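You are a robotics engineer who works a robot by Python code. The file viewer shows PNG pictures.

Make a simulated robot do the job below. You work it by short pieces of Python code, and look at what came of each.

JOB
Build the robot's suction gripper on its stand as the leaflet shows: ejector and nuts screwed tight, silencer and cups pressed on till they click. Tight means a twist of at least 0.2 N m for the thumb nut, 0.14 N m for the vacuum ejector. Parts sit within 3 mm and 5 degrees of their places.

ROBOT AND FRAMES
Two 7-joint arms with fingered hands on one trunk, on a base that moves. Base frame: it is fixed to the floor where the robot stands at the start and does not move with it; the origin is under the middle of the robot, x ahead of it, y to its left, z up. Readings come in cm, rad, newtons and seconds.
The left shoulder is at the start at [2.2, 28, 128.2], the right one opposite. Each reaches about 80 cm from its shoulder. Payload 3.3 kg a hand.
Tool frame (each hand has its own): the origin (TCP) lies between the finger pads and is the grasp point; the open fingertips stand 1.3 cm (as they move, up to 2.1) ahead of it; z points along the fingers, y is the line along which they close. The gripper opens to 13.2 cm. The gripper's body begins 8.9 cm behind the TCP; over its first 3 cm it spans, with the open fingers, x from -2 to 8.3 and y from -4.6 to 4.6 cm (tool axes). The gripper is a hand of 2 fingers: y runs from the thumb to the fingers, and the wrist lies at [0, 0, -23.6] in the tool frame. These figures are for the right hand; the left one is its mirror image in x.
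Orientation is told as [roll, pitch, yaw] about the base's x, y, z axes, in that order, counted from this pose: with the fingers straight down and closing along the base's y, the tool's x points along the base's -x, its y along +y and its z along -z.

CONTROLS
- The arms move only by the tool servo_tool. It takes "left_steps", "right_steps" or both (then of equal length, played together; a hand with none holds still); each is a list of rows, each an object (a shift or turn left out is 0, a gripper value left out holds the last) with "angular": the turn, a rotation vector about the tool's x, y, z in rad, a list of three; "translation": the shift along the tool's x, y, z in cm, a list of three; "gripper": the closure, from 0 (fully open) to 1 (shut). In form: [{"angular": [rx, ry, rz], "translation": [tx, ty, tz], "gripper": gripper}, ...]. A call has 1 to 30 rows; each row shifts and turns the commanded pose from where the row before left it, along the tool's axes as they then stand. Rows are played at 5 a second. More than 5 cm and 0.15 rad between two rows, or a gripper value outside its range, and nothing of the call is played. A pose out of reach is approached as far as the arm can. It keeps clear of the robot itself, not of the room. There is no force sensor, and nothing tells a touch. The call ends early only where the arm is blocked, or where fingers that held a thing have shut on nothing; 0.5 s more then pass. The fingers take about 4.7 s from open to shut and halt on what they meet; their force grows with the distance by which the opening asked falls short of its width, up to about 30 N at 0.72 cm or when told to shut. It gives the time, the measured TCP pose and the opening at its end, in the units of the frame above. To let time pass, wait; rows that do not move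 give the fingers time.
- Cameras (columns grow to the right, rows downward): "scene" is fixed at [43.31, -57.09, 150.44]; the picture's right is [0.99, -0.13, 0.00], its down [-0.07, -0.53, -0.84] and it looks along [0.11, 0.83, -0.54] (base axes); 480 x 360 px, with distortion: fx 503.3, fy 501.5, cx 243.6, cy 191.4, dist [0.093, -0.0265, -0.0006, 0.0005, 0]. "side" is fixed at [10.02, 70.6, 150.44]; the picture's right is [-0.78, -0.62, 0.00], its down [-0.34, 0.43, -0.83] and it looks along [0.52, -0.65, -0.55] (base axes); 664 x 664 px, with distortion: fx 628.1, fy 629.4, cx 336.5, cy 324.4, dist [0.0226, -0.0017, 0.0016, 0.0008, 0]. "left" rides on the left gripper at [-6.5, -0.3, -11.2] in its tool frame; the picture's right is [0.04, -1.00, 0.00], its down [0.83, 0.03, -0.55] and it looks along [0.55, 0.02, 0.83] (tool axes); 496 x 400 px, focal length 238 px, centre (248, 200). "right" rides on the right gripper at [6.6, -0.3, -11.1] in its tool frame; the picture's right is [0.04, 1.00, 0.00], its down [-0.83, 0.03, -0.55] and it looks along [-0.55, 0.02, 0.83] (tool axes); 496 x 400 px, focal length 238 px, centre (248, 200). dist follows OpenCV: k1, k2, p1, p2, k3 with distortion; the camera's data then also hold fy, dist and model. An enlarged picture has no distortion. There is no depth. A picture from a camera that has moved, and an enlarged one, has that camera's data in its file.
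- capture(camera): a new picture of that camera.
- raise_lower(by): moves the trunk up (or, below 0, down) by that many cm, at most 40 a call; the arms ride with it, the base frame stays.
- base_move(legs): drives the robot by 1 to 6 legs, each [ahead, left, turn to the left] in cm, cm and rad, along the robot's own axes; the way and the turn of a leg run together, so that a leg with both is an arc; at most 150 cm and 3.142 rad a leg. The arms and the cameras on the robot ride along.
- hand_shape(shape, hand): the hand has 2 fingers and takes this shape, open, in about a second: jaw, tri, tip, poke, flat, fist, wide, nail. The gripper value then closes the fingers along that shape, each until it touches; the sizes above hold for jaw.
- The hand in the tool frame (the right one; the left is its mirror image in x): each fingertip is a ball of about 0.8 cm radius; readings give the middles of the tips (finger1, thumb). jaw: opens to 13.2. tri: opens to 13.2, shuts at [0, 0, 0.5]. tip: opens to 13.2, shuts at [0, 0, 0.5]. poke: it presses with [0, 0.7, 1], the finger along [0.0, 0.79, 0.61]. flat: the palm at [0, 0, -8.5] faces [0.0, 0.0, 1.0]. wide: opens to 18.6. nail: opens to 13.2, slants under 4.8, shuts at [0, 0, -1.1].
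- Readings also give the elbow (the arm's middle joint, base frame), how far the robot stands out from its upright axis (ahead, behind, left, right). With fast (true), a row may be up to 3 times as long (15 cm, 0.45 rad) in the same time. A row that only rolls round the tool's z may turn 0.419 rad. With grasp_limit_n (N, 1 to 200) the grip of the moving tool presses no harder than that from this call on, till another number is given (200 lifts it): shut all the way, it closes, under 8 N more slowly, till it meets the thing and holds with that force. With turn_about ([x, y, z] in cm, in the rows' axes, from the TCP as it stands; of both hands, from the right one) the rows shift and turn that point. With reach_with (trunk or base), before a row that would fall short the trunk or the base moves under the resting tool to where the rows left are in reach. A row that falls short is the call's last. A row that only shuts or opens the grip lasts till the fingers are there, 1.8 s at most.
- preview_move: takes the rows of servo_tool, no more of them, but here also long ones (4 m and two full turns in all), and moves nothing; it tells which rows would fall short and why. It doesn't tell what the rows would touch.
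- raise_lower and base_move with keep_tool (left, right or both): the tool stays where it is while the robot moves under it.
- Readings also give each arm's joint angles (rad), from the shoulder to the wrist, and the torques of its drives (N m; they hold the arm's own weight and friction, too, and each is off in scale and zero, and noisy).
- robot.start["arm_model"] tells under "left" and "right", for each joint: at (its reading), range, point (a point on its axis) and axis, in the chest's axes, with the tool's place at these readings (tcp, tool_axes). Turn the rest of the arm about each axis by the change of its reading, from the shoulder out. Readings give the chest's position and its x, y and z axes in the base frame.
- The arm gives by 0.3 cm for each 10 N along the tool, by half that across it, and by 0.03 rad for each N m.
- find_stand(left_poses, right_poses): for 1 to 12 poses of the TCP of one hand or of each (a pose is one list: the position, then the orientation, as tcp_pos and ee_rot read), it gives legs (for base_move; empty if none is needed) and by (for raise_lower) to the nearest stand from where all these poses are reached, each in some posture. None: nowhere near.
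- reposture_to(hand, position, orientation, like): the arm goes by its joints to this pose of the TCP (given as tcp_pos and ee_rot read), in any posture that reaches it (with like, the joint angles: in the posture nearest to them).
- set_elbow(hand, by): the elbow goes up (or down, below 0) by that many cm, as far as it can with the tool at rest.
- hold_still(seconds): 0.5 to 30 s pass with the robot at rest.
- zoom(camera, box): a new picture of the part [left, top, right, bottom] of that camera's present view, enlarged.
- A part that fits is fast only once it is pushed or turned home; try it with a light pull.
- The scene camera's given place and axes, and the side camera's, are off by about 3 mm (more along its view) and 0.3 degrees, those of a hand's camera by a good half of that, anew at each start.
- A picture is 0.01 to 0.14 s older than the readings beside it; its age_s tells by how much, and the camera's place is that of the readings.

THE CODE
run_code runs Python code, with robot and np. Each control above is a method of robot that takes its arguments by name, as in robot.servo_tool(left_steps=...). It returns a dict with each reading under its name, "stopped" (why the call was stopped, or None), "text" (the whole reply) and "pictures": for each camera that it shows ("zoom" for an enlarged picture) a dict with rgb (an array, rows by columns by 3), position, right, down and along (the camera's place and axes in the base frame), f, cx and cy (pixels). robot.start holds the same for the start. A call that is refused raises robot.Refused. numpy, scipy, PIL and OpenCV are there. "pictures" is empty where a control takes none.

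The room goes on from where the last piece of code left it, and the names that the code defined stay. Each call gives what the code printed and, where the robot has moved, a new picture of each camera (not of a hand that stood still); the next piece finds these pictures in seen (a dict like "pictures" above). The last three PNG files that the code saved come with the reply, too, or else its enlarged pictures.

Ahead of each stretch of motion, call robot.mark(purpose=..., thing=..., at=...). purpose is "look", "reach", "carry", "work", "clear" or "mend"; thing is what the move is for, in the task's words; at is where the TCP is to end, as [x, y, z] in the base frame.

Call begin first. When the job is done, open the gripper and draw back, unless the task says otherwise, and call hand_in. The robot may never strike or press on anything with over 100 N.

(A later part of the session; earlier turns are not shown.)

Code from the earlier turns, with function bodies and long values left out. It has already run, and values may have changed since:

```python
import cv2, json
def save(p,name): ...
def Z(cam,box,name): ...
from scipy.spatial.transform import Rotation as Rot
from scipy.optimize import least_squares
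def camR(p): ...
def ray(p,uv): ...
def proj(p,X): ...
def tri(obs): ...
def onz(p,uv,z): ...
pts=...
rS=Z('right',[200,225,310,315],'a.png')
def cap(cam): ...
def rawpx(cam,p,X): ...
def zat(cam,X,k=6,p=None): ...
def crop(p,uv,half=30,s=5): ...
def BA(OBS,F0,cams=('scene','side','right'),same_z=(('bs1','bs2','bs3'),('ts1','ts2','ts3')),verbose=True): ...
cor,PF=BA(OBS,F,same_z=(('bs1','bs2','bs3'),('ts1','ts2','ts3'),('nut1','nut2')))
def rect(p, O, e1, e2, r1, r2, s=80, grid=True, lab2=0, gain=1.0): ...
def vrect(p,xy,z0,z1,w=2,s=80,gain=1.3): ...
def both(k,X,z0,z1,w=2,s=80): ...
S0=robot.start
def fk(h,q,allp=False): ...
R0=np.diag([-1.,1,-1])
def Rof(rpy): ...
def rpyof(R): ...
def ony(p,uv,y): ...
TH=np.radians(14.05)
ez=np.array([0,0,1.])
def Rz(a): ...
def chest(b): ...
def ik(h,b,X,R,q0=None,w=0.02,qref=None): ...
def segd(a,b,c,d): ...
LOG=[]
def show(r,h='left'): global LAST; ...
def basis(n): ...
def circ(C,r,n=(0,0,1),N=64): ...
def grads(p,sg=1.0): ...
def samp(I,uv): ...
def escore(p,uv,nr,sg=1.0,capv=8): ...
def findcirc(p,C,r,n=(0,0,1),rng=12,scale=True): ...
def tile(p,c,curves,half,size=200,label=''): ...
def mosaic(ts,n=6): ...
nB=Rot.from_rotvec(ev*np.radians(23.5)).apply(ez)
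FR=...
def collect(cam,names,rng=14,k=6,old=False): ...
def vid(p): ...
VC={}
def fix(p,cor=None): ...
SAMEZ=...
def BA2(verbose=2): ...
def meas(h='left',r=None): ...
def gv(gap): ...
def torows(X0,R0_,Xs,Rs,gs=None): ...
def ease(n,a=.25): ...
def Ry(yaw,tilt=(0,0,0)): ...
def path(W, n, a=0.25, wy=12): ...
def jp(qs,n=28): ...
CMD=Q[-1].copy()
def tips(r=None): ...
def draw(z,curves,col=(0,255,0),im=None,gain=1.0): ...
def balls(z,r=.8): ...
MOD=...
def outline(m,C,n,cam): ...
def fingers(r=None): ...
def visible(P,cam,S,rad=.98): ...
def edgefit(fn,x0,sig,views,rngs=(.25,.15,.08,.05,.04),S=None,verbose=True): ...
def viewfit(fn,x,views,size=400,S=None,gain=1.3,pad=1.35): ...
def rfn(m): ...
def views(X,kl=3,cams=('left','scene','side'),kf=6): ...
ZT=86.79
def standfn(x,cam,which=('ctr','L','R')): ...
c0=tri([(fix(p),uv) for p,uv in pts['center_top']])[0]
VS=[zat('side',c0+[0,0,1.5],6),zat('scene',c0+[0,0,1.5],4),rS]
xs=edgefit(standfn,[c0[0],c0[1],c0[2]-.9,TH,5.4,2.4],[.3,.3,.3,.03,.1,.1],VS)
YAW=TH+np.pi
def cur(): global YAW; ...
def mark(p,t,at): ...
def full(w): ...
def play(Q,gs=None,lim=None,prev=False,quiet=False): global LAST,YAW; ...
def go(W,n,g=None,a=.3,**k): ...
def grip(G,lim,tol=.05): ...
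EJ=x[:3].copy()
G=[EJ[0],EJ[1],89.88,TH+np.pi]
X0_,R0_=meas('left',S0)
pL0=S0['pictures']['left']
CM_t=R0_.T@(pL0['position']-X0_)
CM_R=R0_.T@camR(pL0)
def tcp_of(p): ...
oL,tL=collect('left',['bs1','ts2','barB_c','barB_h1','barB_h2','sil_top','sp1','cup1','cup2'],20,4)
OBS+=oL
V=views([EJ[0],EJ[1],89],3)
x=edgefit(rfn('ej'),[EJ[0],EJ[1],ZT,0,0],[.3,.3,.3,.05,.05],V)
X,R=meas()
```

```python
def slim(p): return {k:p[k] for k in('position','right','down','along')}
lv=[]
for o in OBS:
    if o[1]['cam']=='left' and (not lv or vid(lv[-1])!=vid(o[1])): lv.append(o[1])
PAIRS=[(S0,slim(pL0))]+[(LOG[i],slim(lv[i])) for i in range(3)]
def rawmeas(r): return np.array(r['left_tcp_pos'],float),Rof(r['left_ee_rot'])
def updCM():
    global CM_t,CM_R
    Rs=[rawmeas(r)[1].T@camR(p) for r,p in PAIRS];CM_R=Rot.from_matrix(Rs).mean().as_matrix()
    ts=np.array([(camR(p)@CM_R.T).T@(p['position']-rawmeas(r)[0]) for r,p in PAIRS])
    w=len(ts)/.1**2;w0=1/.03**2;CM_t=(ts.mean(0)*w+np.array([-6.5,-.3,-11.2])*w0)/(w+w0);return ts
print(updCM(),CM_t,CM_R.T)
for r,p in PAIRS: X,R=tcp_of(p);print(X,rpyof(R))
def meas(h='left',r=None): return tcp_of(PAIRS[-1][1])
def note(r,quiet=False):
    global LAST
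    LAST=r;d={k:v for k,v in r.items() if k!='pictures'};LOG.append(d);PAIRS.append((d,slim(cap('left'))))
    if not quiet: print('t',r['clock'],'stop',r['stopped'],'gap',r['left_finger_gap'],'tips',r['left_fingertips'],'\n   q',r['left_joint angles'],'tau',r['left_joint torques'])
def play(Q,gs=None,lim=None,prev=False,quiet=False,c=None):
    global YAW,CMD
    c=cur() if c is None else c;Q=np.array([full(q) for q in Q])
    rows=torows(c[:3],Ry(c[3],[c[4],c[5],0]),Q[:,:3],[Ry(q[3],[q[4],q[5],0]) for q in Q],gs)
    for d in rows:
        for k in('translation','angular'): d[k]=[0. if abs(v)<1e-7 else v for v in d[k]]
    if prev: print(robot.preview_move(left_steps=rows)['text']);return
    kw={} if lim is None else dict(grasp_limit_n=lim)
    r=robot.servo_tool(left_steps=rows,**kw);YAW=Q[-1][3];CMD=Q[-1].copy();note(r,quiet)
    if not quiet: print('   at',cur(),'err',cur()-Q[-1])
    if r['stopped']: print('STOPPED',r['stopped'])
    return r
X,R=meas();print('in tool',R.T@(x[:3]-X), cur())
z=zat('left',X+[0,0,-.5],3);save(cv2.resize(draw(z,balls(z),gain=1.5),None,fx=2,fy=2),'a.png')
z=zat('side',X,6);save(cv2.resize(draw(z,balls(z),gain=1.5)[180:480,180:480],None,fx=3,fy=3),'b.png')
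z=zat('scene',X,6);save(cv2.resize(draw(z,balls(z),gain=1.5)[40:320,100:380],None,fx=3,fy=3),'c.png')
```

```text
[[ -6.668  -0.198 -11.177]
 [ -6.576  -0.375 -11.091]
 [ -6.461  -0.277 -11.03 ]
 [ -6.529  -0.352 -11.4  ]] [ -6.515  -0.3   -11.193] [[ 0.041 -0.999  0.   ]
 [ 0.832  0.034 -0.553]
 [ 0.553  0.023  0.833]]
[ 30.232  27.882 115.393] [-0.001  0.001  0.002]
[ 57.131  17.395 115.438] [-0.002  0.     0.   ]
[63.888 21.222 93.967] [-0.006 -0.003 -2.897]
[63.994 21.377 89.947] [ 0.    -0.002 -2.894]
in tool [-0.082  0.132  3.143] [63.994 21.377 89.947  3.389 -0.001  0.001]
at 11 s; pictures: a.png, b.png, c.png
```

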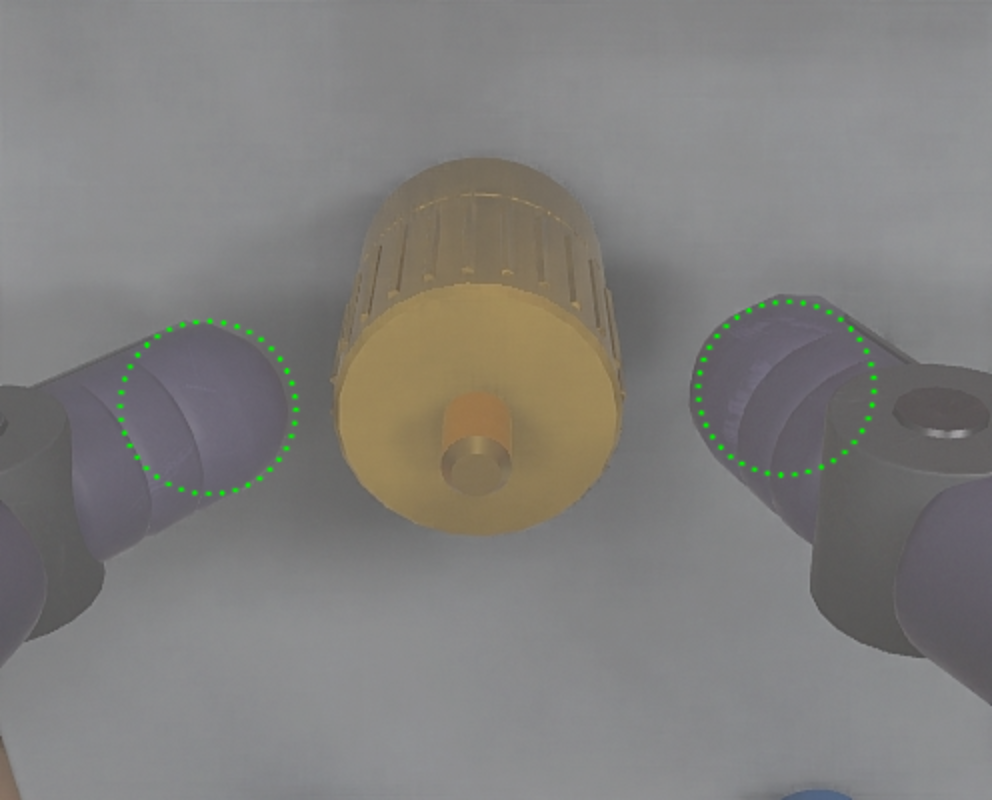

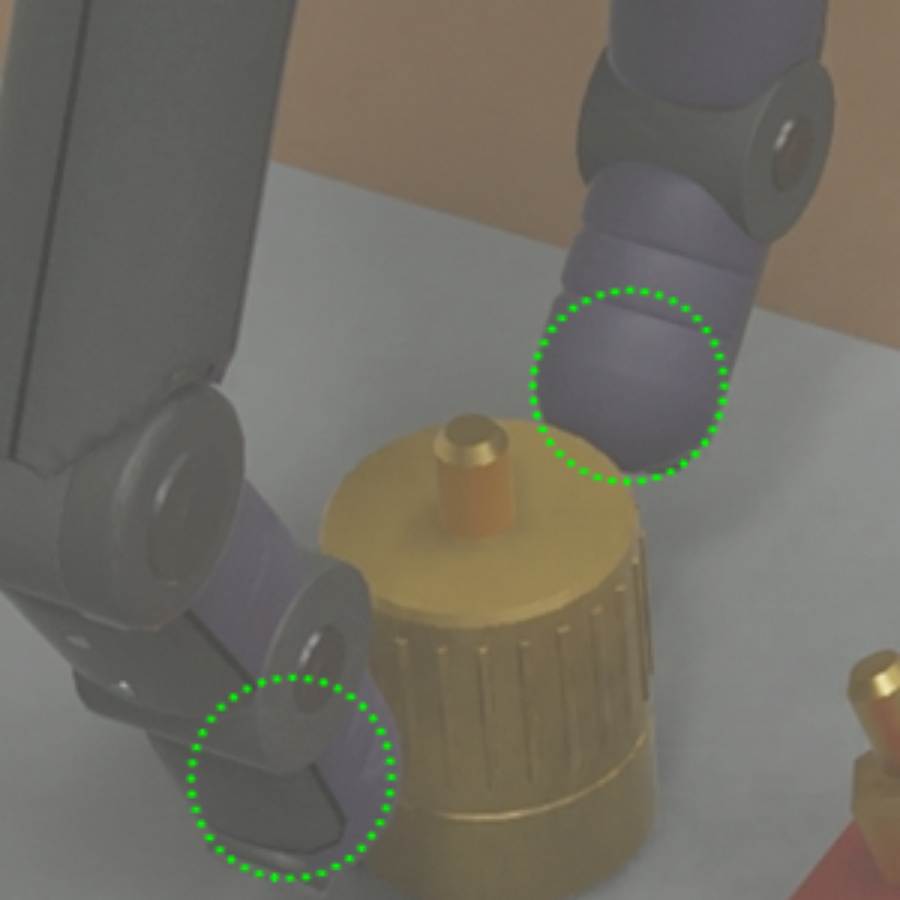

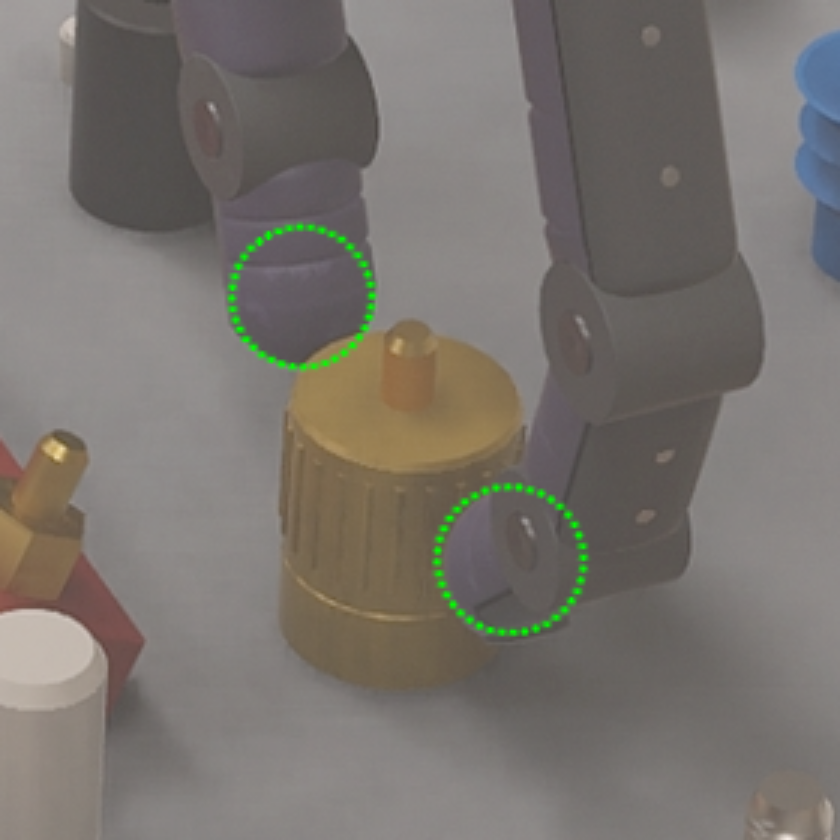

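```python
EJ=x[:3].copy()
def grip(G,lim,tol=.04):
    c=cur();T=c.copy();T[:3]=G[:3]
    if np.abs((T-c)[:2]).max()>tol or abs((T-c)[2])>.1: return play([T,T],[None,1],lim)
    return play([c],[1],lim)
def part(m,B,tilt=(0,0),name='a.png',kl=2.5,cams=('left','scene','side'),sig=(.3,.3,.3,.08,.08),rngs=(.25,.15,.08,.05,.04),h=1.5):
    global V
    V=views(np.array(B[:3])+[0,0,h],kl,cams);x=edgefit(rfn(m),[*B[:3],*tilt],sig,V,rngs)
    X,R=meas();print(m,'bottom',x[:3],'tilt deg',np.degrees(x[3:]),'| in tool',R.T@(x[:3]-X),np.degrees(R.T@[x[3],x[4],1])[:2])
    if name: save(viewfit(rfn(m),x,V,pad=1.6),name)
    return x
grip([EJ[0],EJ[1],89.9],15)
x=part('ej',EJ)
X,R=meas();q=fix(cap('left'));save(rect(q,X-.85*R[:,0],R[:,1],-R[:,2],(-8,8),(-2,9),60,gain=1.5),'b.png')
```

```text
t 12.2 stop None gap 2.37 tips [[0.03, 2.02, 0.39], [-0.03, -1.66, 0.37]] 
   q [1.738, 0.721, -2.162, 1.819, -1.068, 0.0, 1.307] tau [12.09, -0.94, 5.04, 0.19, 0.08, -0.06, 0.04]
   at [63.935 21.102 89.85   3.388 -0.003 -0.001] err [-0.008 -0.124 -0.05  -0.002 -0.002 -0.003]
   fit n [59, 71, 68] med 0.54 sd [0.007 0.006 0.004 0.002 0.002]
ej bottom [63.989 21.011 86.846] tilt deg [ 0.307 -0.875] | in tool [0.03  0.093 3.004] [0.105 1.105]
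at 12 s; pictures: scene, left, side, a.png, b.png
```

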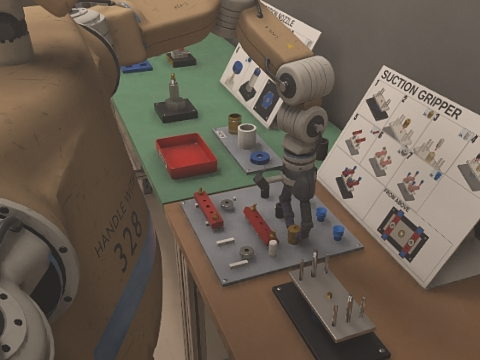

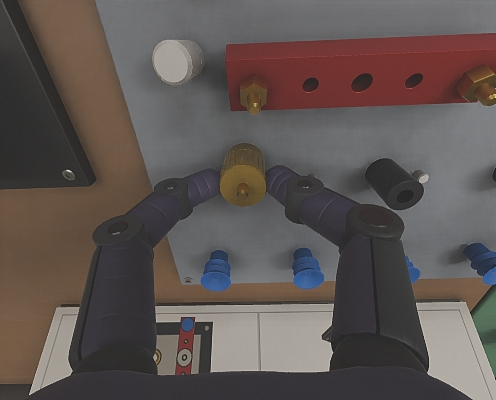

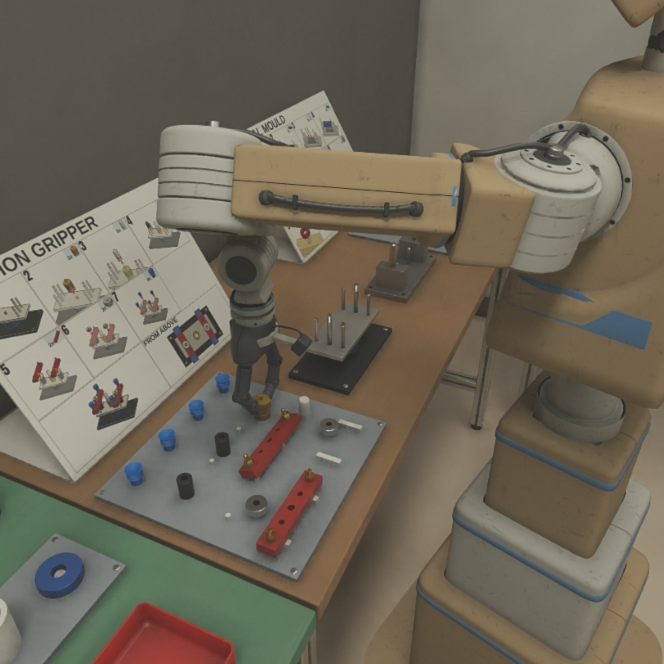

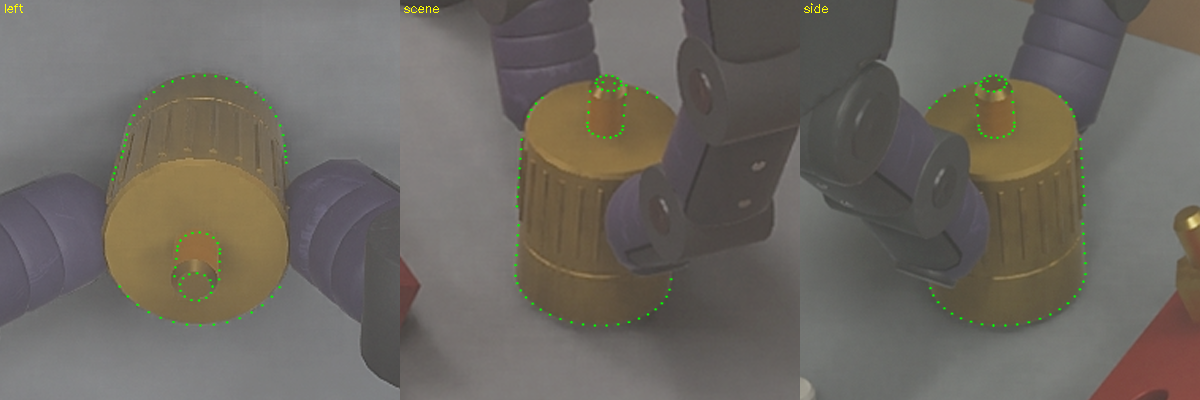

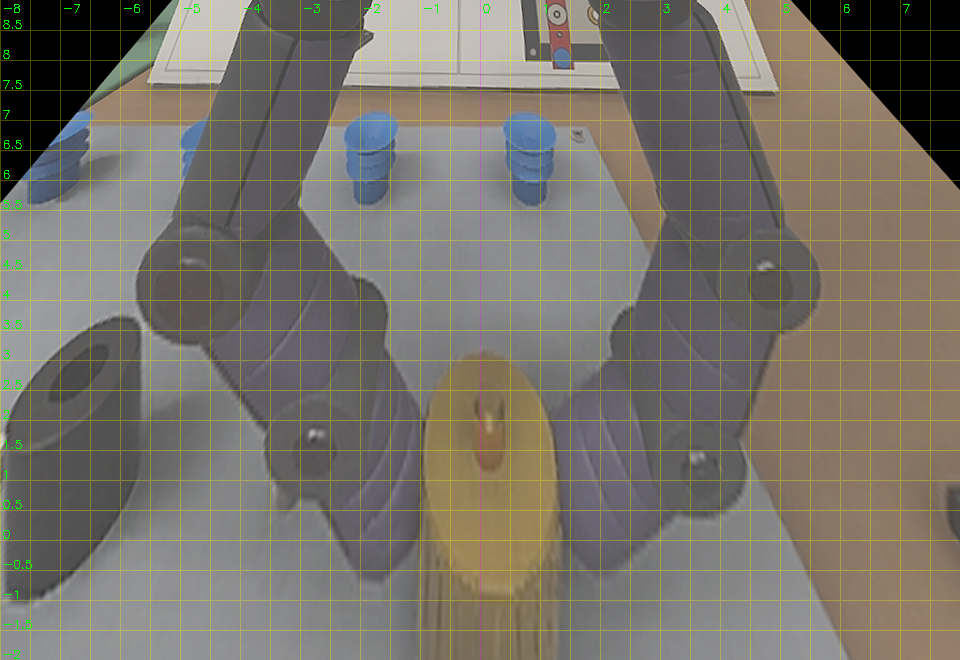

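```python
def hold(x):
    global HB,HN
    X,R=meas();n=np.array([x[3],x[4],1.]);HB=R.T@(x[:3]-X);HN=R.T@n/np.linalg.norm(n)
def pose_for(B,yaw,k=1.0):
    n=Ry(yaw)@HN;t=np.cross(n,ez);t=t/max(np.linalg.norm(t),1e-9)*np.arccos(np.clip(n[2],-1,1))*k;R=Ry(yaw,t)
    return np.array([*(np.array(B)-R@HB),yaw,t[0],t[1]])
def held():
    X,R=meas();n=R@HN;return X+R@HB,n[:2]/n[2]
def arc(A,B,ztop,n,up=None,down=None,a=.25,turn=(.12,.88)):
    # rise, cross and sink on one rounded path
    A=full(A);B=full(B);up=ztop-A[2] if up is None else up;down=ztop-B[2] if down is None else down
    D=np.linalg.norm((B-A)[:2]);d=np.r_[(B-A)[:2]/max(D,1e-6),0];zt=ztop+1.2;r=min(3.5,D/2)
    def bez(p0,p1,p2): t=np.linspace(0,1,15)[:,None];return (1-t)**2*p0+2*t*(1-t)*p1+t*t*p2
    a1=np.r_[A[:2],zt];b1=np.r_[B[:2],zt]
    P=np.vstack([A[:3],bez(np.r_[A[:2],max(A[2],min(zt-3.,A[2]+up))],a1,a1+d*r),bez(b1-d*r,b1,np.r_[B[:2],max(B[2],min(zt-3.,B[2]+down))]),B[:3]])
    s=np.r_[0,np.cumsum(np.linalg.norm(np.diff(P,axis=0),axis=1)+1e-9)];u=ease(n,a);X=np.stack([np.interp(u*s[-1],s,P[:,i]) for i in range(3)],1)
    w=np.clip(((np.arange(n)+1)/n-turn[0])/(turn[1]-turn[0]),0,1);w=np.interp(w,np.linspace(0,1,101),np.r_[0,ease(100,.2)])
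    return np.hstack([X,A[3:]+(B-A)[3:]*w[:,None]])
hold(x)
xs=edgefit(standfn,xs,[.3,.3,.3,.03,.1,.1],VS);print(xs)
G=pose_for(xs[:3]+[0,0,1.5],4.4)
Q=arc(cur(),G,101.0,20);print(Q);play(Q,prev=True)
mark('carry','vacuum ejector',G);play(Q)
x=part('ej',*held())
```

```text
fit n [447, 456, 442] med 0.91 sd [0.001 0.002 0.002 0.    0.002 0.002]
[64.977  0.02  91.623  0.246  5.407  2.405]
[[ 63.935  21.102  90.097   3.388  -0.003  -0.001]
 [ 63.935  21.102  90.839   3.388  -0.003  -0.001]
 [ 63.935  21.102  92.074   3.393  -0.003  -0.001]
 [ 63.935  21.102  93.804   3.423  -0.003  -0.002]
 [ 63.935  21.102  96.028   3.48   -0.003  -0.003]
 [ 63.935  21.102  98.5     3.561  -0.003  -0.004]
 [ 63.952  20.69  100.9     3.644  -0.003  -0.006]
 [ 64.039  18.637 102.12    3.727  -0.003  -0.007]
 [ 64.143  16.172 102.2     3.811  -0.003  -0.009]
 [ 64.247  13.703 102.2     3.894  -0.004  -0.01 ]
 [ 64.351  11.233 102.2     3.977  -0.004  -0.011]
 [ 64.455   8.764 102.2     4.06   -0.004  -0.013]
 [ 64.559   6.295 102.2     4.144  -0.004  -0.014]
 [ 64.663   3.826 102.2     4.227  -0.004  -0.016]
 [ 64.764   1.417 101.783   4.307  -0.004  -0.017]
 [ 64.819   0.124 100.073   4.365  -0.004  -0.018]
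 [ 64.823   0.033  98.349   4.395  -0.004  -0.019]
 [ 64.823   0.033  97.114   4.4    -0.004  -0.019]
 [ 64.823   0.033  96.372   4.4    -0.004  -0.019]
 [ 64.823   0.033  96.125   4.4    -0.004  -0.019]]
every row is in reach
left fingertips at the last pose, as now bent (base frame): [[66.6, -0.5, 95.7], [63.2, 0.6, 95.6]]
t 16.6 stop None gap 2.34 tips [[-0.01, 1.95, 0.42], [-0.03, -1.66, 0.37]] 
   q [1.803, 0.122, -1.96, 1.67, -1.182, 0.164, 2.798] tau [13.36, 1.22, 5.28, -0.57, 0.15, -0.12, 0.0]
   at [64.784 -0.159 96.     4.398 -0.004 -0.019] err [-0.039 -0.192 -0.125 -0.002  0.    -0.   ]
   fit n [38, 75, 73] med 0.52 sd [0.005 0.006 0.004 0.002 0.002]
ej bottom [65.006 -0.156 93.092] tilt deg [-0.386 -0.008] | in tool [0.065 0.154 2.912] [0.002 0.757]
at 17 s; pictures: scene, left, side, a.png
```

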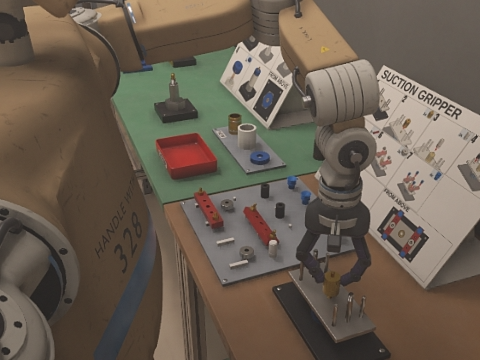

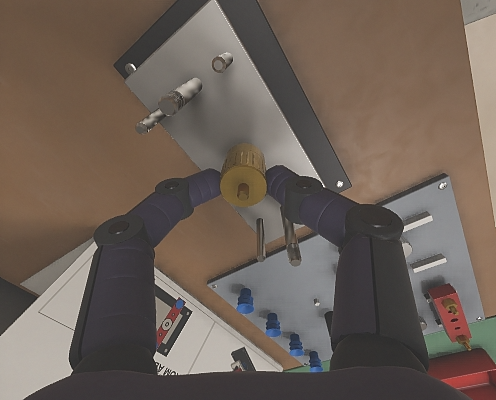

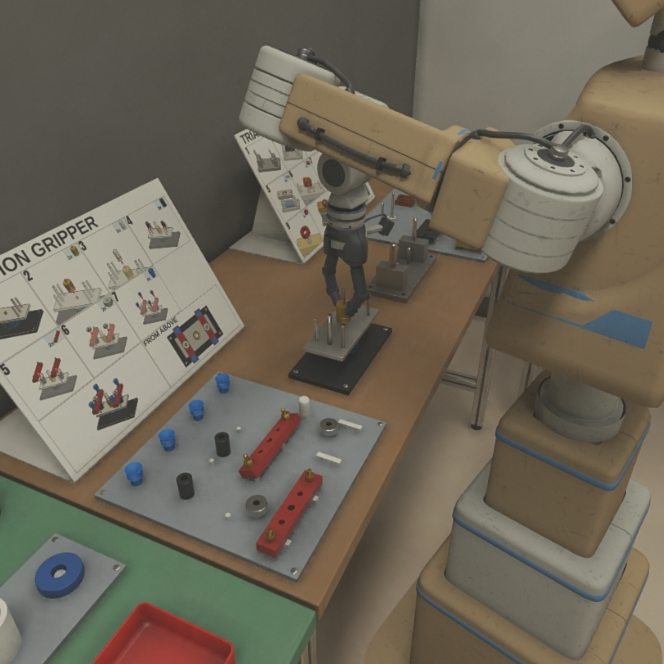

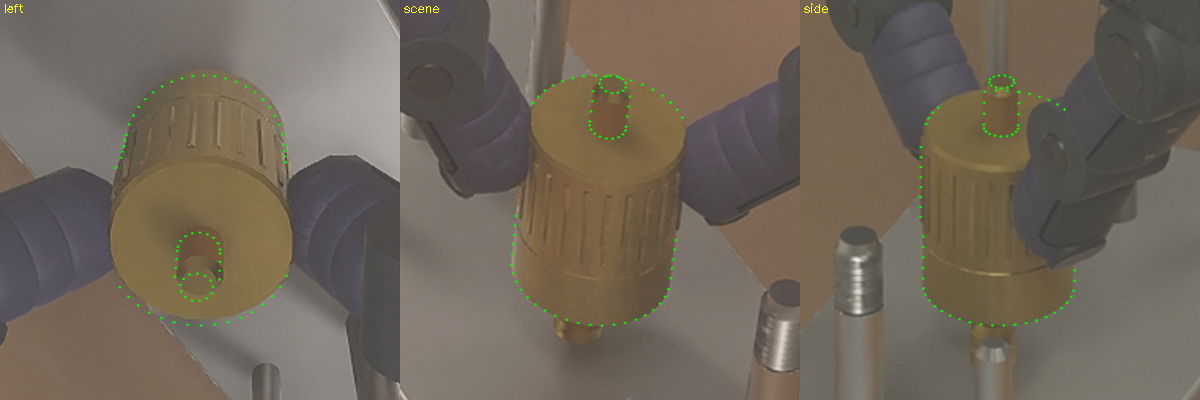

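```python
SIGV=np.array([.07,.07,.07,.0015,.0015,.0015])
su=np.array([np.cos(xs[3]),np.sin(xs[3]),0]);sv=np.cross(ez,su)
for k,sg in(('L',1),('R',-1)):
    PF['stud'+k]=xs[:3]+sg*xs[4]*sv+5.7*ez;FR['stud'+k]=.295
    for k2,s2 in(('f',1),('n',-1)): PF['pin'+k+k2]=xs[:3]+sg*xs[4]*sv+s2*xs[5]*su+4.3*ez;FR['pin'+k+k2]=.19
SN=['studL','studR','pinLf','pinLn','pinRf','pinRn']
ts=[];new=[]
for z in VS[:2]:
    for n in SN:
        c,r_,s,cv=findcirc(z,PF[n],FR[n],ez,2);new.append((n,z,c));ts.append(tile(z,c,[cv[::3]],np.abs(cv-c).max()*2,160,'%s %.2f %.2f'%(n,r_,s)))
oL,tL=collect('left',['bs2','bs4','ts1','ts2','cup1','cup2','cup3','barA_c','barA_h1','barA_h2']+SN,16,4)
save(mosaic(ts+tL),'a.png')
for n,z,c in oL: print(n,c-proj(fix(z),PF[n]))
```

```text
bs2 [ 3.084 -6.086]
bs4 [ 0.305 -7.264]
ts1 [ 3.033 -2.02 ]
ts2 [-1.05  -3.497]
cup1 [ 0.438 -0.488]
cup2 [0.698 0.149]
cup3 [1.001 0.645]
barA_c [2.554 0.04 ]
barA_h1 [2.565 0.319]
barA_h2 [-3.162  1.494]
studL [ 3.001 -5.091]
studR [  3.037 -11.9  ]
pinLf [ 2.309 -4.502]
pinLn [-13.725   7.885]
pinRf [ 2.422 -9.668]
pinRn [  4.165 -11.666]
at 17 s; pictures: a.png
```

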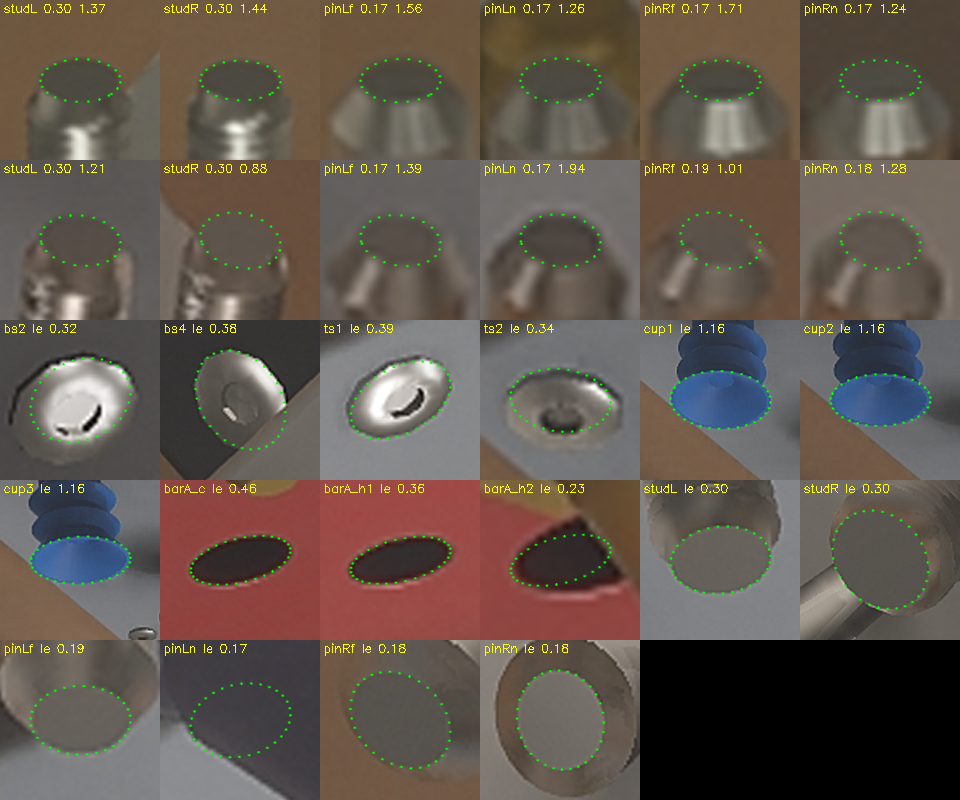

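```python
for n in SN[2:]: FR[n]=.18
for n in SN[:2]: FR[n]=.30
for n in('bs1','bs2','bs3','bs4','ts1','ts2','ts3'): FR[n]=.39
for b in'AB': FR['bar%s_c'%b]=.46;FR['bar%s_h1'%b]=FR['bar%s_h2'%b]=.36
OBS+=new+[o for o in oL if o[0] not in('bs2','ts2','barA_h2','pinLn','bs4')]
SAMEZ+=[tuple(SN[:2]),tuple(SN[2:])]
BA2(2)
def meas(h='left',r=None):
    p=dict(PAIRS[-1][1],cam='left');c=VC.get(vid(p),np.zeros(6));R=camR(p);R2=R@Rot.from_rotvec(c[3:]).as_matrix()
    return tcp_of(dict(position=p['position']+R@c[:3],right=R2[:,0],down=R2[:,1],along=R2[:,2]))
xs=edgefit(standfn,xs,[.3,.3,.3,.03,.1,.1],VS);print(xs,np.mean([PF[n] for n in SN],0))
x=part('ej',x[:3],x[3:]);print(cur())
```

```text
rms 0.30649087392011015 outl []
scene [-0.106  0.264 -0.354] [-0.255  2.369 -0.044] sd [0.106 0.118 0.179] [0.618 1.08  0.868]
side [-0.    -0.373  0.033] [ 2.687 -0.354 -1.699] sd [0.107 0.124 0.183] [0.713 1.072 0.876]
left [0.043 0.045 0.009] [0.391 0.029 0.933] sd [0.042 0.075 0.11 ] [0.896 0.998 1.155]
right [-0.185  0.032  0.36 ] [-1.657  1.731  1.151] sd [0.085 0.088 0.134] [1.223 1.324 1.296]
right [ 21.65  -3.4  126.26] [ 0.024 -0.026  0.052] [-0.629  0.49   0.457]
left [ 63.65  17.12 126.63] [ 0.003 -0.017  0.023] [-0.567  0.497 -0.327]
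right [ 48.61 -13.67 126.15] [-0.072  0.035 -0.026] [-0.105  0.267  0.066]
left [ 57.54  19.88 105.18] [ 0.027  0.001 -0.076] [-0.264  0.923  0.345]
left [ 57.62  20.08 101.15] [-0.003 -0.034  0.018] [-0.149 -1.71   1.012]
left [ 62.27  -6.22 107.17] [-0.015  0.068  0.028] [ 1.245  0.127 -0.563]
barA_c [47.51  32.62  88.999] [0.055 0.059 0.13 ]
barA_h1 [46.93  34.949 88.998] [0.057 0.062 0.131]
barA_h2 [48.093 30.283 88.998] [0.054 0.056 0.13 ]
barB_c [58.092 25.486 88.618] [0.045 0.048 0.131]
barB_h1 [57.522 27.824 88.608] [0.046 0.051 0.131]
barB_h2 [58.662 23.152 88.61 ] [0.044 0.046 0.131]
bs1 [67.122  9.853 87.094] [0.045 0.045 0.131]
bs2 [58.378  7.665 87.096] [0.044 0.045 0.131]
bs3 [62.74  -9.82  87.095] [0.053 0.063 0.132]
bs4 [71.494 -7.634 87.095] [0.058 0.063 0.132]
cup1 [72.92  20.58  89.404] [0.049 0.047 0.131]
cup2 [71.221 27.384 89.404] [0.05  0.052 0.131]
cup3 [69.528 34.185 89.405] [0.053 0.06  0.131]
cup4 [67.827 40.991 89.405] [0.055 0.069 0.131]
nut1 [53.829 17.476 88.419] [0.046 0.044 0.13 ]
nut2 [51.772 34.424 88.417] [0.053 0.06  0.131]
pinLf [65.975  5.827 95.924] [0.045 0.047 0.127]
pinLn [61.31   4.667 95.923] [0.045 0.049 0.127]
pinRf [68.594 -4.668 95.923] [0.05  0.056 0.127]
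pinRn [63.927 -5.831 95.927] [0.048 0.057 0.127]
sil_top [58.921 17.089 90.226] [0.043 0.043 0.129]
sp1 [62.86  29.953 89.813] [0.047 0.053 0.13 ]
sp2 [60.974 38.142 89.812] [0.051 0.064 0.13 ]
studL [63.643  5.241 97.326] [0.044 0.047 0.126]
studR [66.262 -5.249 97.326] [0.049 0.056 0.126]
ts1 [49.021 11.311 86.877] [0.049 0.045 0.131]
ts2 [76.575 18.193 86.878] [0.056 0.049 0.132]
ts3 [42.369 37.942 86.878] [0.063 0.068 0.131]
   fit n [447, 456, 443] med 0.91 sd [0.001 0.001 0.002 0.    0.002 0.002]
[64.952  0.01  91.628  0.245  5.407  2.405] [64.952 -0.002 96.392]
   fit n [73, 75, 76] med 0.45 sd [0.004 0.005 0.003 0.002 0.002]
ej bottom [64.988 -0.169 93.1  ] tilt deg [-0.423 -0.046] | in tool [-0.006  0.124  2.909] [-0.117  0.742]
[64.816 -0.11  96.006  4.399 -0.005 -0.019]
at 17 s; pictures: a.png
```

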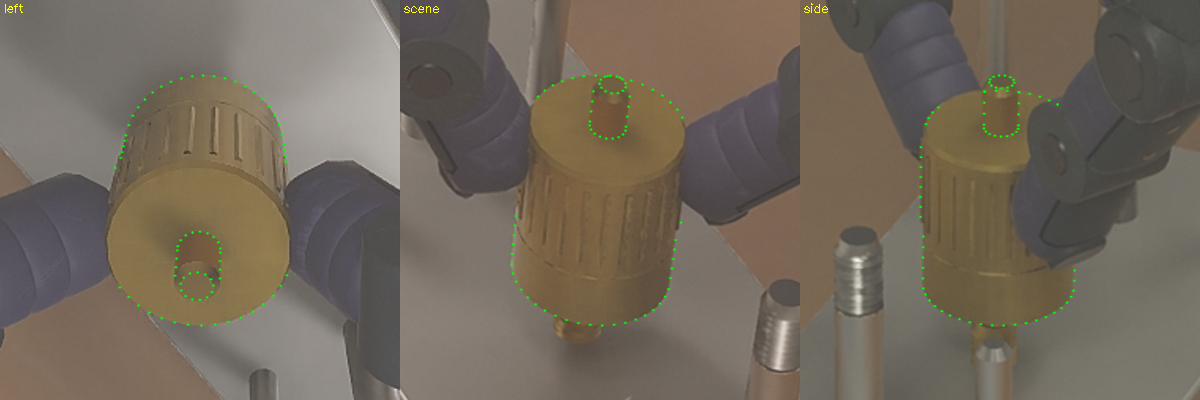

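```python
LM=set(FR)-{'ts2'}
def locate(add=False,name=None,k=3,verbose=True):
    pc=cap('left');v=vid(pc);VC[v]=np.zeros(6);S=fingers();ob=[];ts=[];cp=fix(pc)['position']
    for n in sorted(LM):
        u=rawpx('left',pc,PF[n]);d=(PF[n]-pc['position'])@pc['along']
        if d<2 or not(10<u[0]<486 and 10<u[1]<390) or not visible(PF[n][None],cp,S,1.2)[0]: continue
        if (cp[2]-PF[n][2])/np.linalg.norm(cp-PF[n])<.35: continue
        z=zat('left',PF[n],k if d<25 else 5,pc)
        c,r,s,cv=findcirc(z,PF[n],FR[n],nB if n.startswith('barB') else ez,int(.22*z['f']/d+3))
        good=abs(r-FR[n])<.012+.02*FR[n] and s>.7
        ts.append(tile(z,c,[cv[::3]],np.abs(cv-c).max()*1.8,160,'%s %.2f %s'%(n,r,'' if good else 'X')))
        if good: ob.append((n,{kk:z[kk] for kk in z if not kk.startswith('g')},c))
    if name and ts: save(mosaic(ts),name)
    def res(x):
        VC[v]=x;return np.concatenate([(proj(fix(z),PF[n])-c)/.6 for n,z,c in ob]+[x/SIGV])
    s=least_squares(res,np.zeros(6),x_scale=SIGV,loss='soft_l1');s=least_squares(res,s.x,x_scale=SIGV,loss='cauchy',f_scale=2);VC[v]=s.x
    e=np.abs(s.fun[:-6]).reshape(-1,2).max(1) if ob else np.zeros(0)
    if verbose: print('   locate',int((e<2.5).sum()),'of',len(ob),s.x[:3],s.x[3:]*1e3,'->',cur())
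    if add: OBS.extend([o for o,ee in zip(ob,e) if ee<2.5])
C0=np.array([64.952,0.003,91.627])
hold(x)
G=pose_for(C0+[0,0,1.03],4.4)
go([G],3);locate(True,'b.png')
x=part('ej',*held());print(x[:3]-C0)
```

```text
t 17.5 stop None gap 2.34 tips [[-0.01, 1.95, 0.42], [-0.03, -1.66, 0.37]] 
   q [1.792, 0.127, -1.967, 1.665, -1.178, 0.164, 2.787] tau [13.53, 1.22, 5.23, -0.71, 0.14, -0.13, 0.03]
   at [64.718  0.203 95.544  4.398 -0.006 -0.009] err [-0.083  0.138 -0.02  -0.002  0.     0.003]
   locate 12 of 14 [-0.034 -0.046 -0.019] [-2.387  0.486  0.341] -> [64.736  0.172 95.55   4.398 -0.003 -0.009]
   fit n [73, 77, 70] med 0.52 sd [0.005 0.005 0.004 0.002 0.002]
ej bottom [64.882  0.116 92.651] tilt deg [ 0.142 -0.101] | in tool [-0.008  0.127  2.901] [-0.055  0.726]
[-0.07   0.113  1.024]
at 18 s; pictures: scene, left, side, b.png, a.png
```

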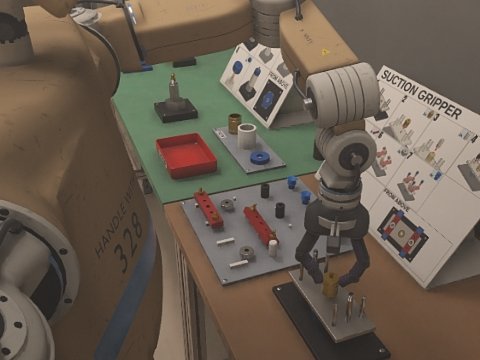

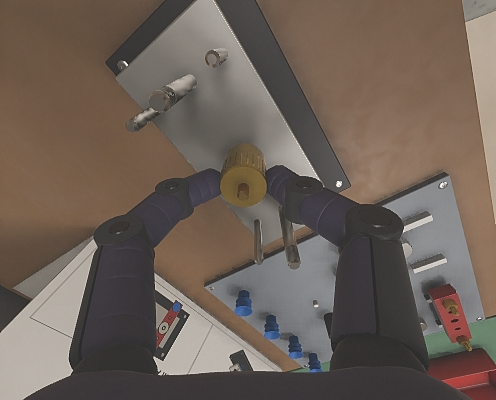

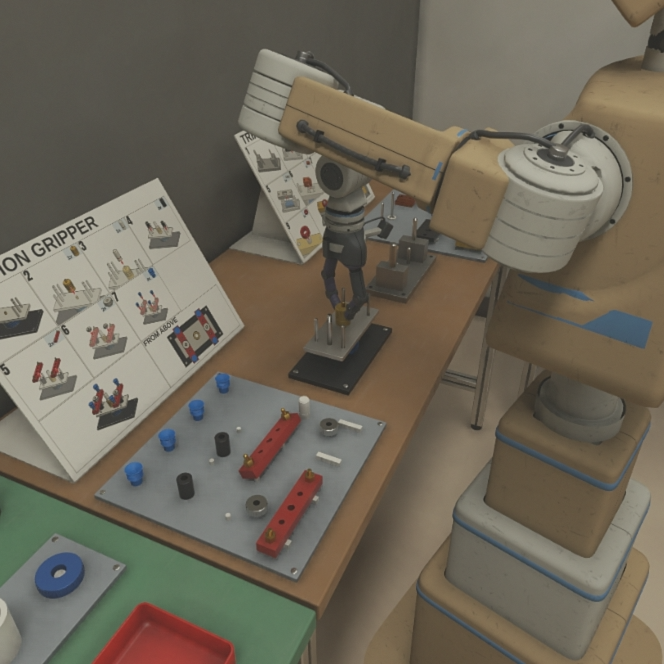

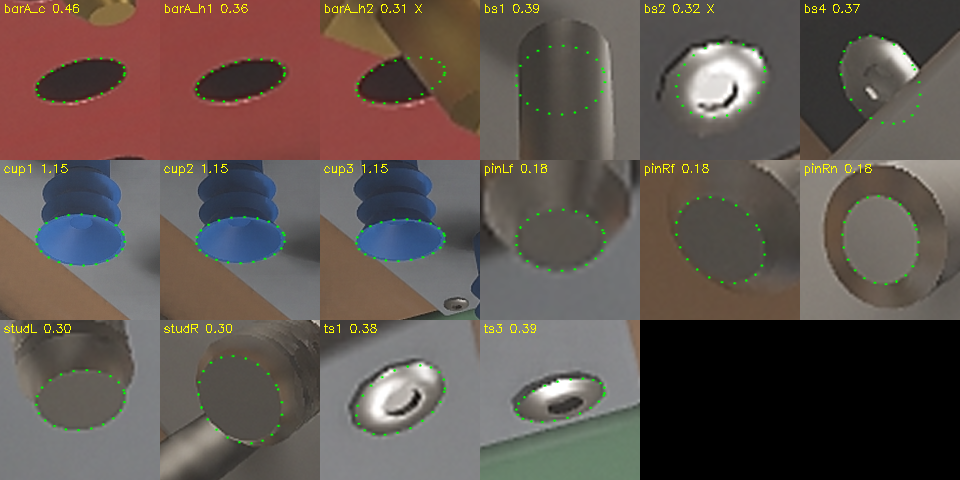

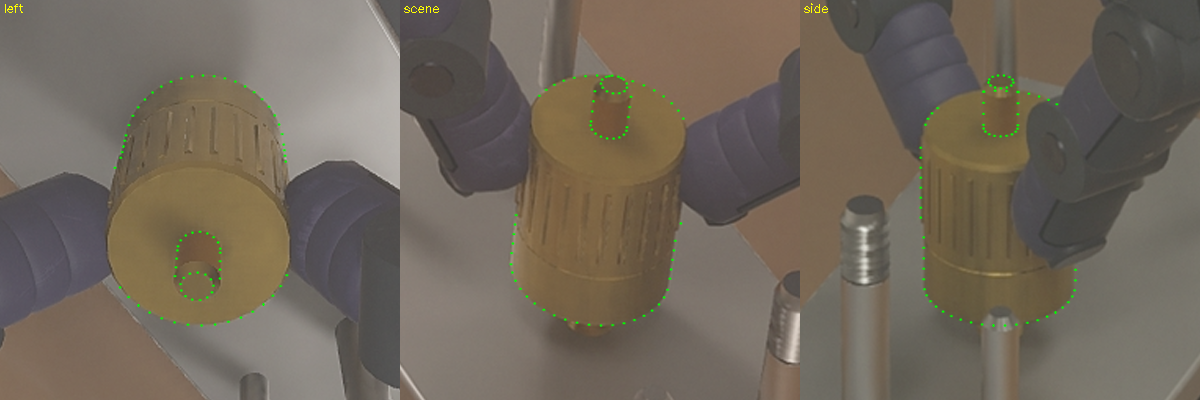

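```python
def rel(ds,gs=None,**k):
    c=cur();return play([c+full(d) for d in ds],gs,**k)
rel([[.05,-.07,-.05],[.05,-.07,-.2],[.05,-.07,-.35],[.05,-.07,-.47]])
locate(True)
x=part('ej',*held());print(x[:3]-C0)
```

```text
t 18.6 stop None gap 2.34 tips [[-0.01, 1.95, 0.42], [-0.03, -1.66, 0.37]] 
   q [1.782, 0.122, -1.972, 1.653, -1.175, 0.157, 2.782] tau [13.41, 0.59, 5.2, -0.65, 0.11, -0.11, 0.01]
   at [64.778  0.113 95.143  4.399 -0.004 -0.009] err [-0.009  0.011  0.062  0.001 -0.001  0.001]
   locate 13 of 14 [-0.026 -0.036  0.035] [-1.027 -0.977 -0.074] -> [64.815  0.1   95.101  4.399 -0.003 -0.01 ]
   fit n [74, 75, 69] med 0.45 sd [0.004 0.005 0.004 0.002 0.002]
ej bottom [64.956  0.037 92.199] tilt deg [0.136 0.051] | in tool [-0.016  0.124  2.903] [0.085 0.703]
[0.004 0.034 0.572]
at 19 s; pictures: scene, left, side, a.png
```

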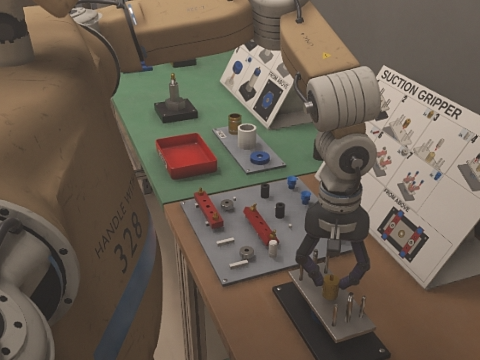

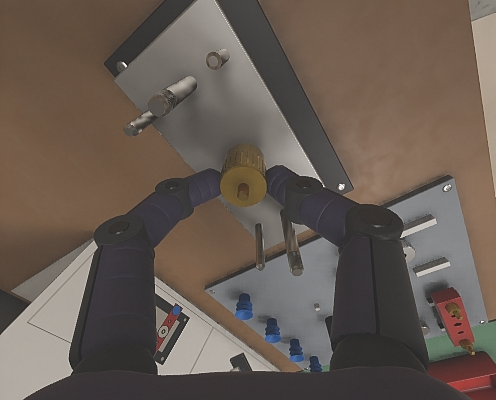

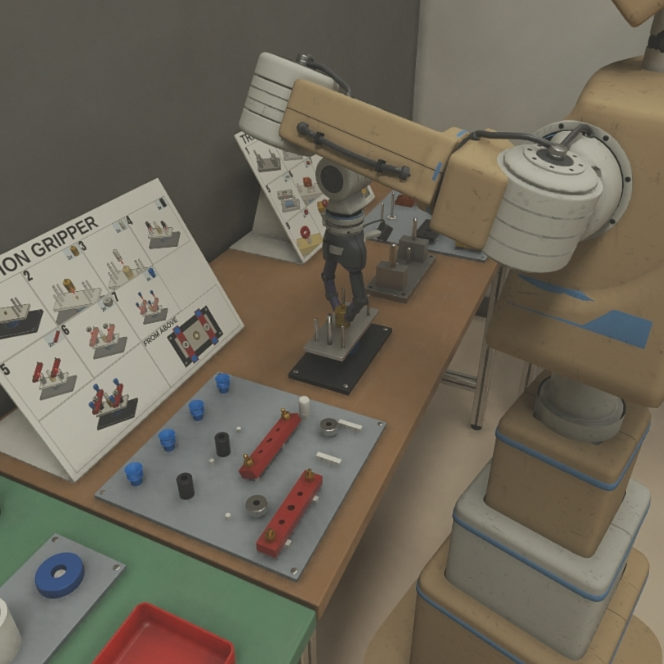

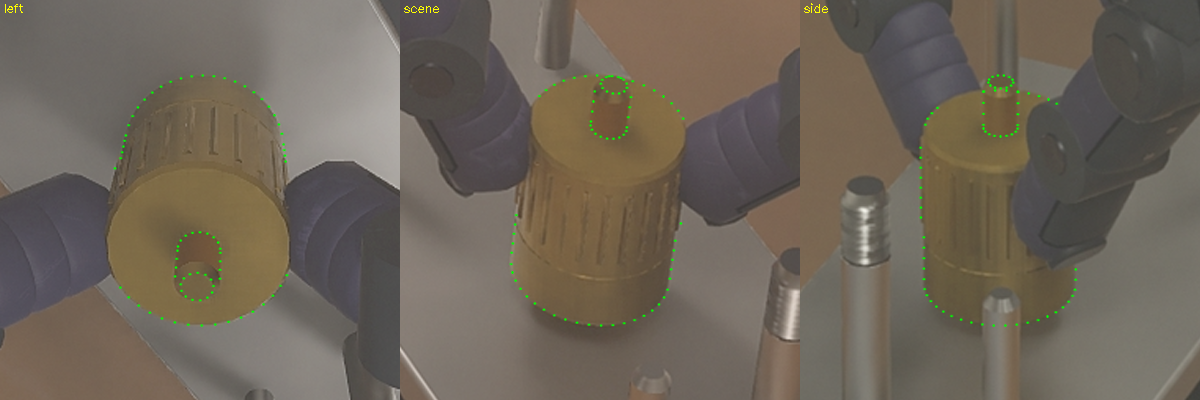

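```python
rel([[0,-.01,-.15],[0,-.02,-.33]])
locate(True)
x=part('ej',*held());print(x[:3]-C0)
```

```text
t 19.3 stop None gap 2.34 tips [[-0.01, 1.95, 0.42], [-0.03, -1.66, 0.37]] 
   q [1.777, 0.117, -1.974, 1.644, -1.173, 0.155, 2.779] tau [13.21, 1.16, 4.93, -0.47, 0.36, -0.39, 0.0]
   at [64.78  -0.013 94.949  4.399 -0.005 -0.01 ] err [-0.035 -0.093  0.178  0.    -0.002 -0.001]
   locate 14 of 15 [-0.035 -0.011  0.086] [-2.43   1.222  0.983] -> [64.821  0.041 94.888  4.399 -0.002 -0.01 ]
   fit n [74, 76, 71] med 0.44 sd [0.005 0.005 0.004 0.002 0.002]
ej bottom [64.948  0.005 92.002] tilt deg [ 0.045 -0.158] | in tool [0.002 0.103 2.887] [-0.096  0.671]
[-0.004  0.002  0.375]
at 19 s; pictures: scene, side, a.png
```

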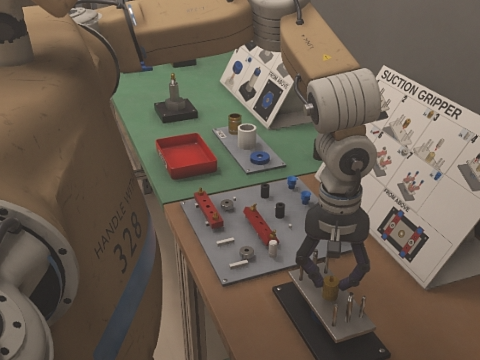

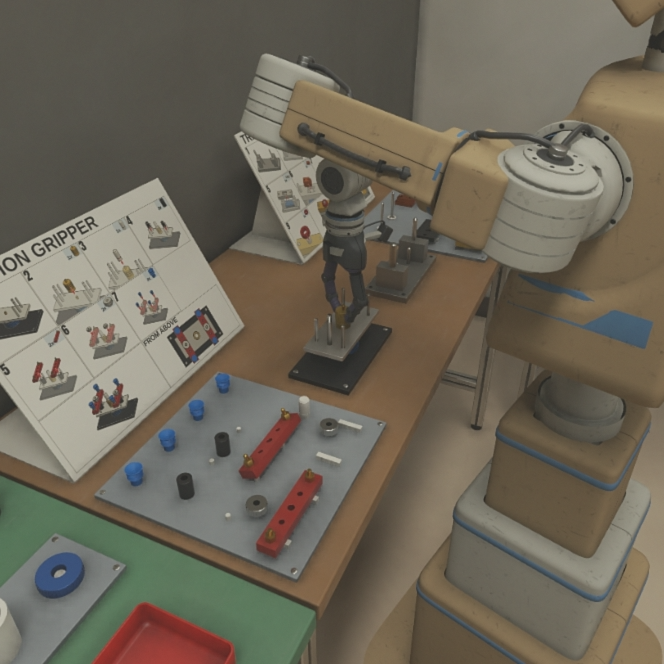

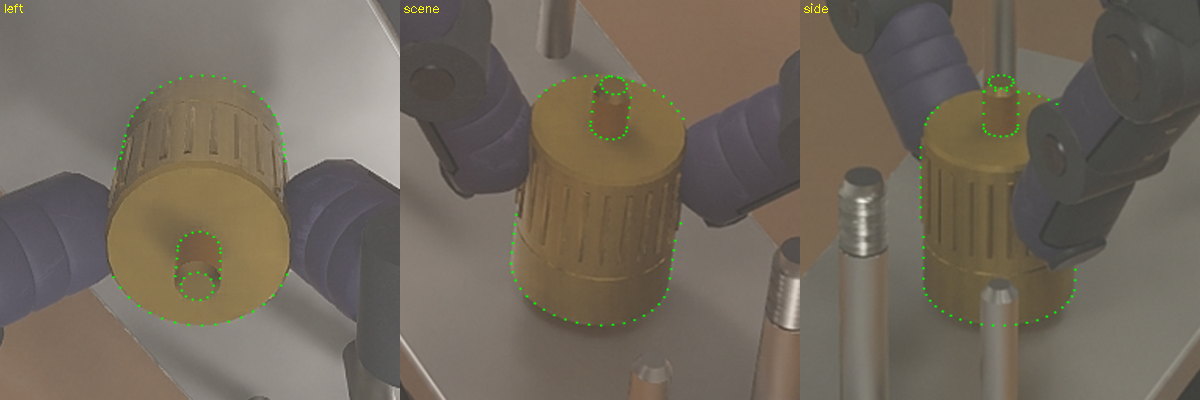

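```python
def axis_in_tool(zt=.4): return HB+HN*(zt-HB[2])/HN[2]
def roll(ang,dz=0.,n=None,about=None,lim=None,g=None,quiet=False):
    # ang>0: clockwise seen from above
    global YAW
    n=n or max(2,int(np.ceil(abs(ang)/.27)));u=np.diff(np.r_[0,ease(n,min(.25,2/n))])
    rows=[dict(angular=[0,0,float(ang*k)],**({'translation':[0,0,float(dz*k)]} if dz else {}),**({} if g is None else {'gripper':g})) for k in u]
    kw={} if about is None else dict(turn_about=[float(v) for v in about])
    if lim: kw['grasp_limit_n']=lim
    y0=cur()[3];r=robot.servo_tool(left_steps=rows,**kw);YAW=y0-ang;note(r,quiet);print('   at',cur(),'turned',y0-cur()[3],'of',ang);return r
hold(x);ab=axis_in_tool();print(ab)
mark('work','vacuum ejector',[*C0[:2],94.55])
try: roll(2.8,.08,about=ab)
except robot.Refused as e: print('refused',e)
locate(True)
x=part('ej',[*C0[:2],held()[0][2]]);print(x[:3]-C0)
```

```text
[-0.002  0.132  0.4  ]
t 21.9 stop None gap 2.34 tips [[-0.01, 1.95, 0.42], [-0.03, -1.66, 0.37]] 
   q [1.937, 0.03, -2.241, 1.688, -0.873, 0.269, 0.094] tau [12.89, 1.86, 3.2, -1.05, 0.02, -0.36, 0.0]
   at [64.973  0.113 94.829  1.598 -0.005 -0.012] turned 2.8012804445985706 of 2.8
   locate 7 of 8 [0.056 0.076 0.055] [ -0.507   6.088 -13.062] -> [65.097  0.012 94.83   1.612 -0.005 -0.01 ]
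   fit n [76, 72, 72] med 0.43 sd [0.004 0.005 0.003 0.001 0.002]
ej bottom [64.944  0.011 91.952] tilt deg [ 0.066 -0.16 ] | in tool [-0.022  0.181  2.876] [ 0.5   -0.624]
[-0.008  0.008  0.325]
at 22 s; pictures: scene, left, side, a.png
```

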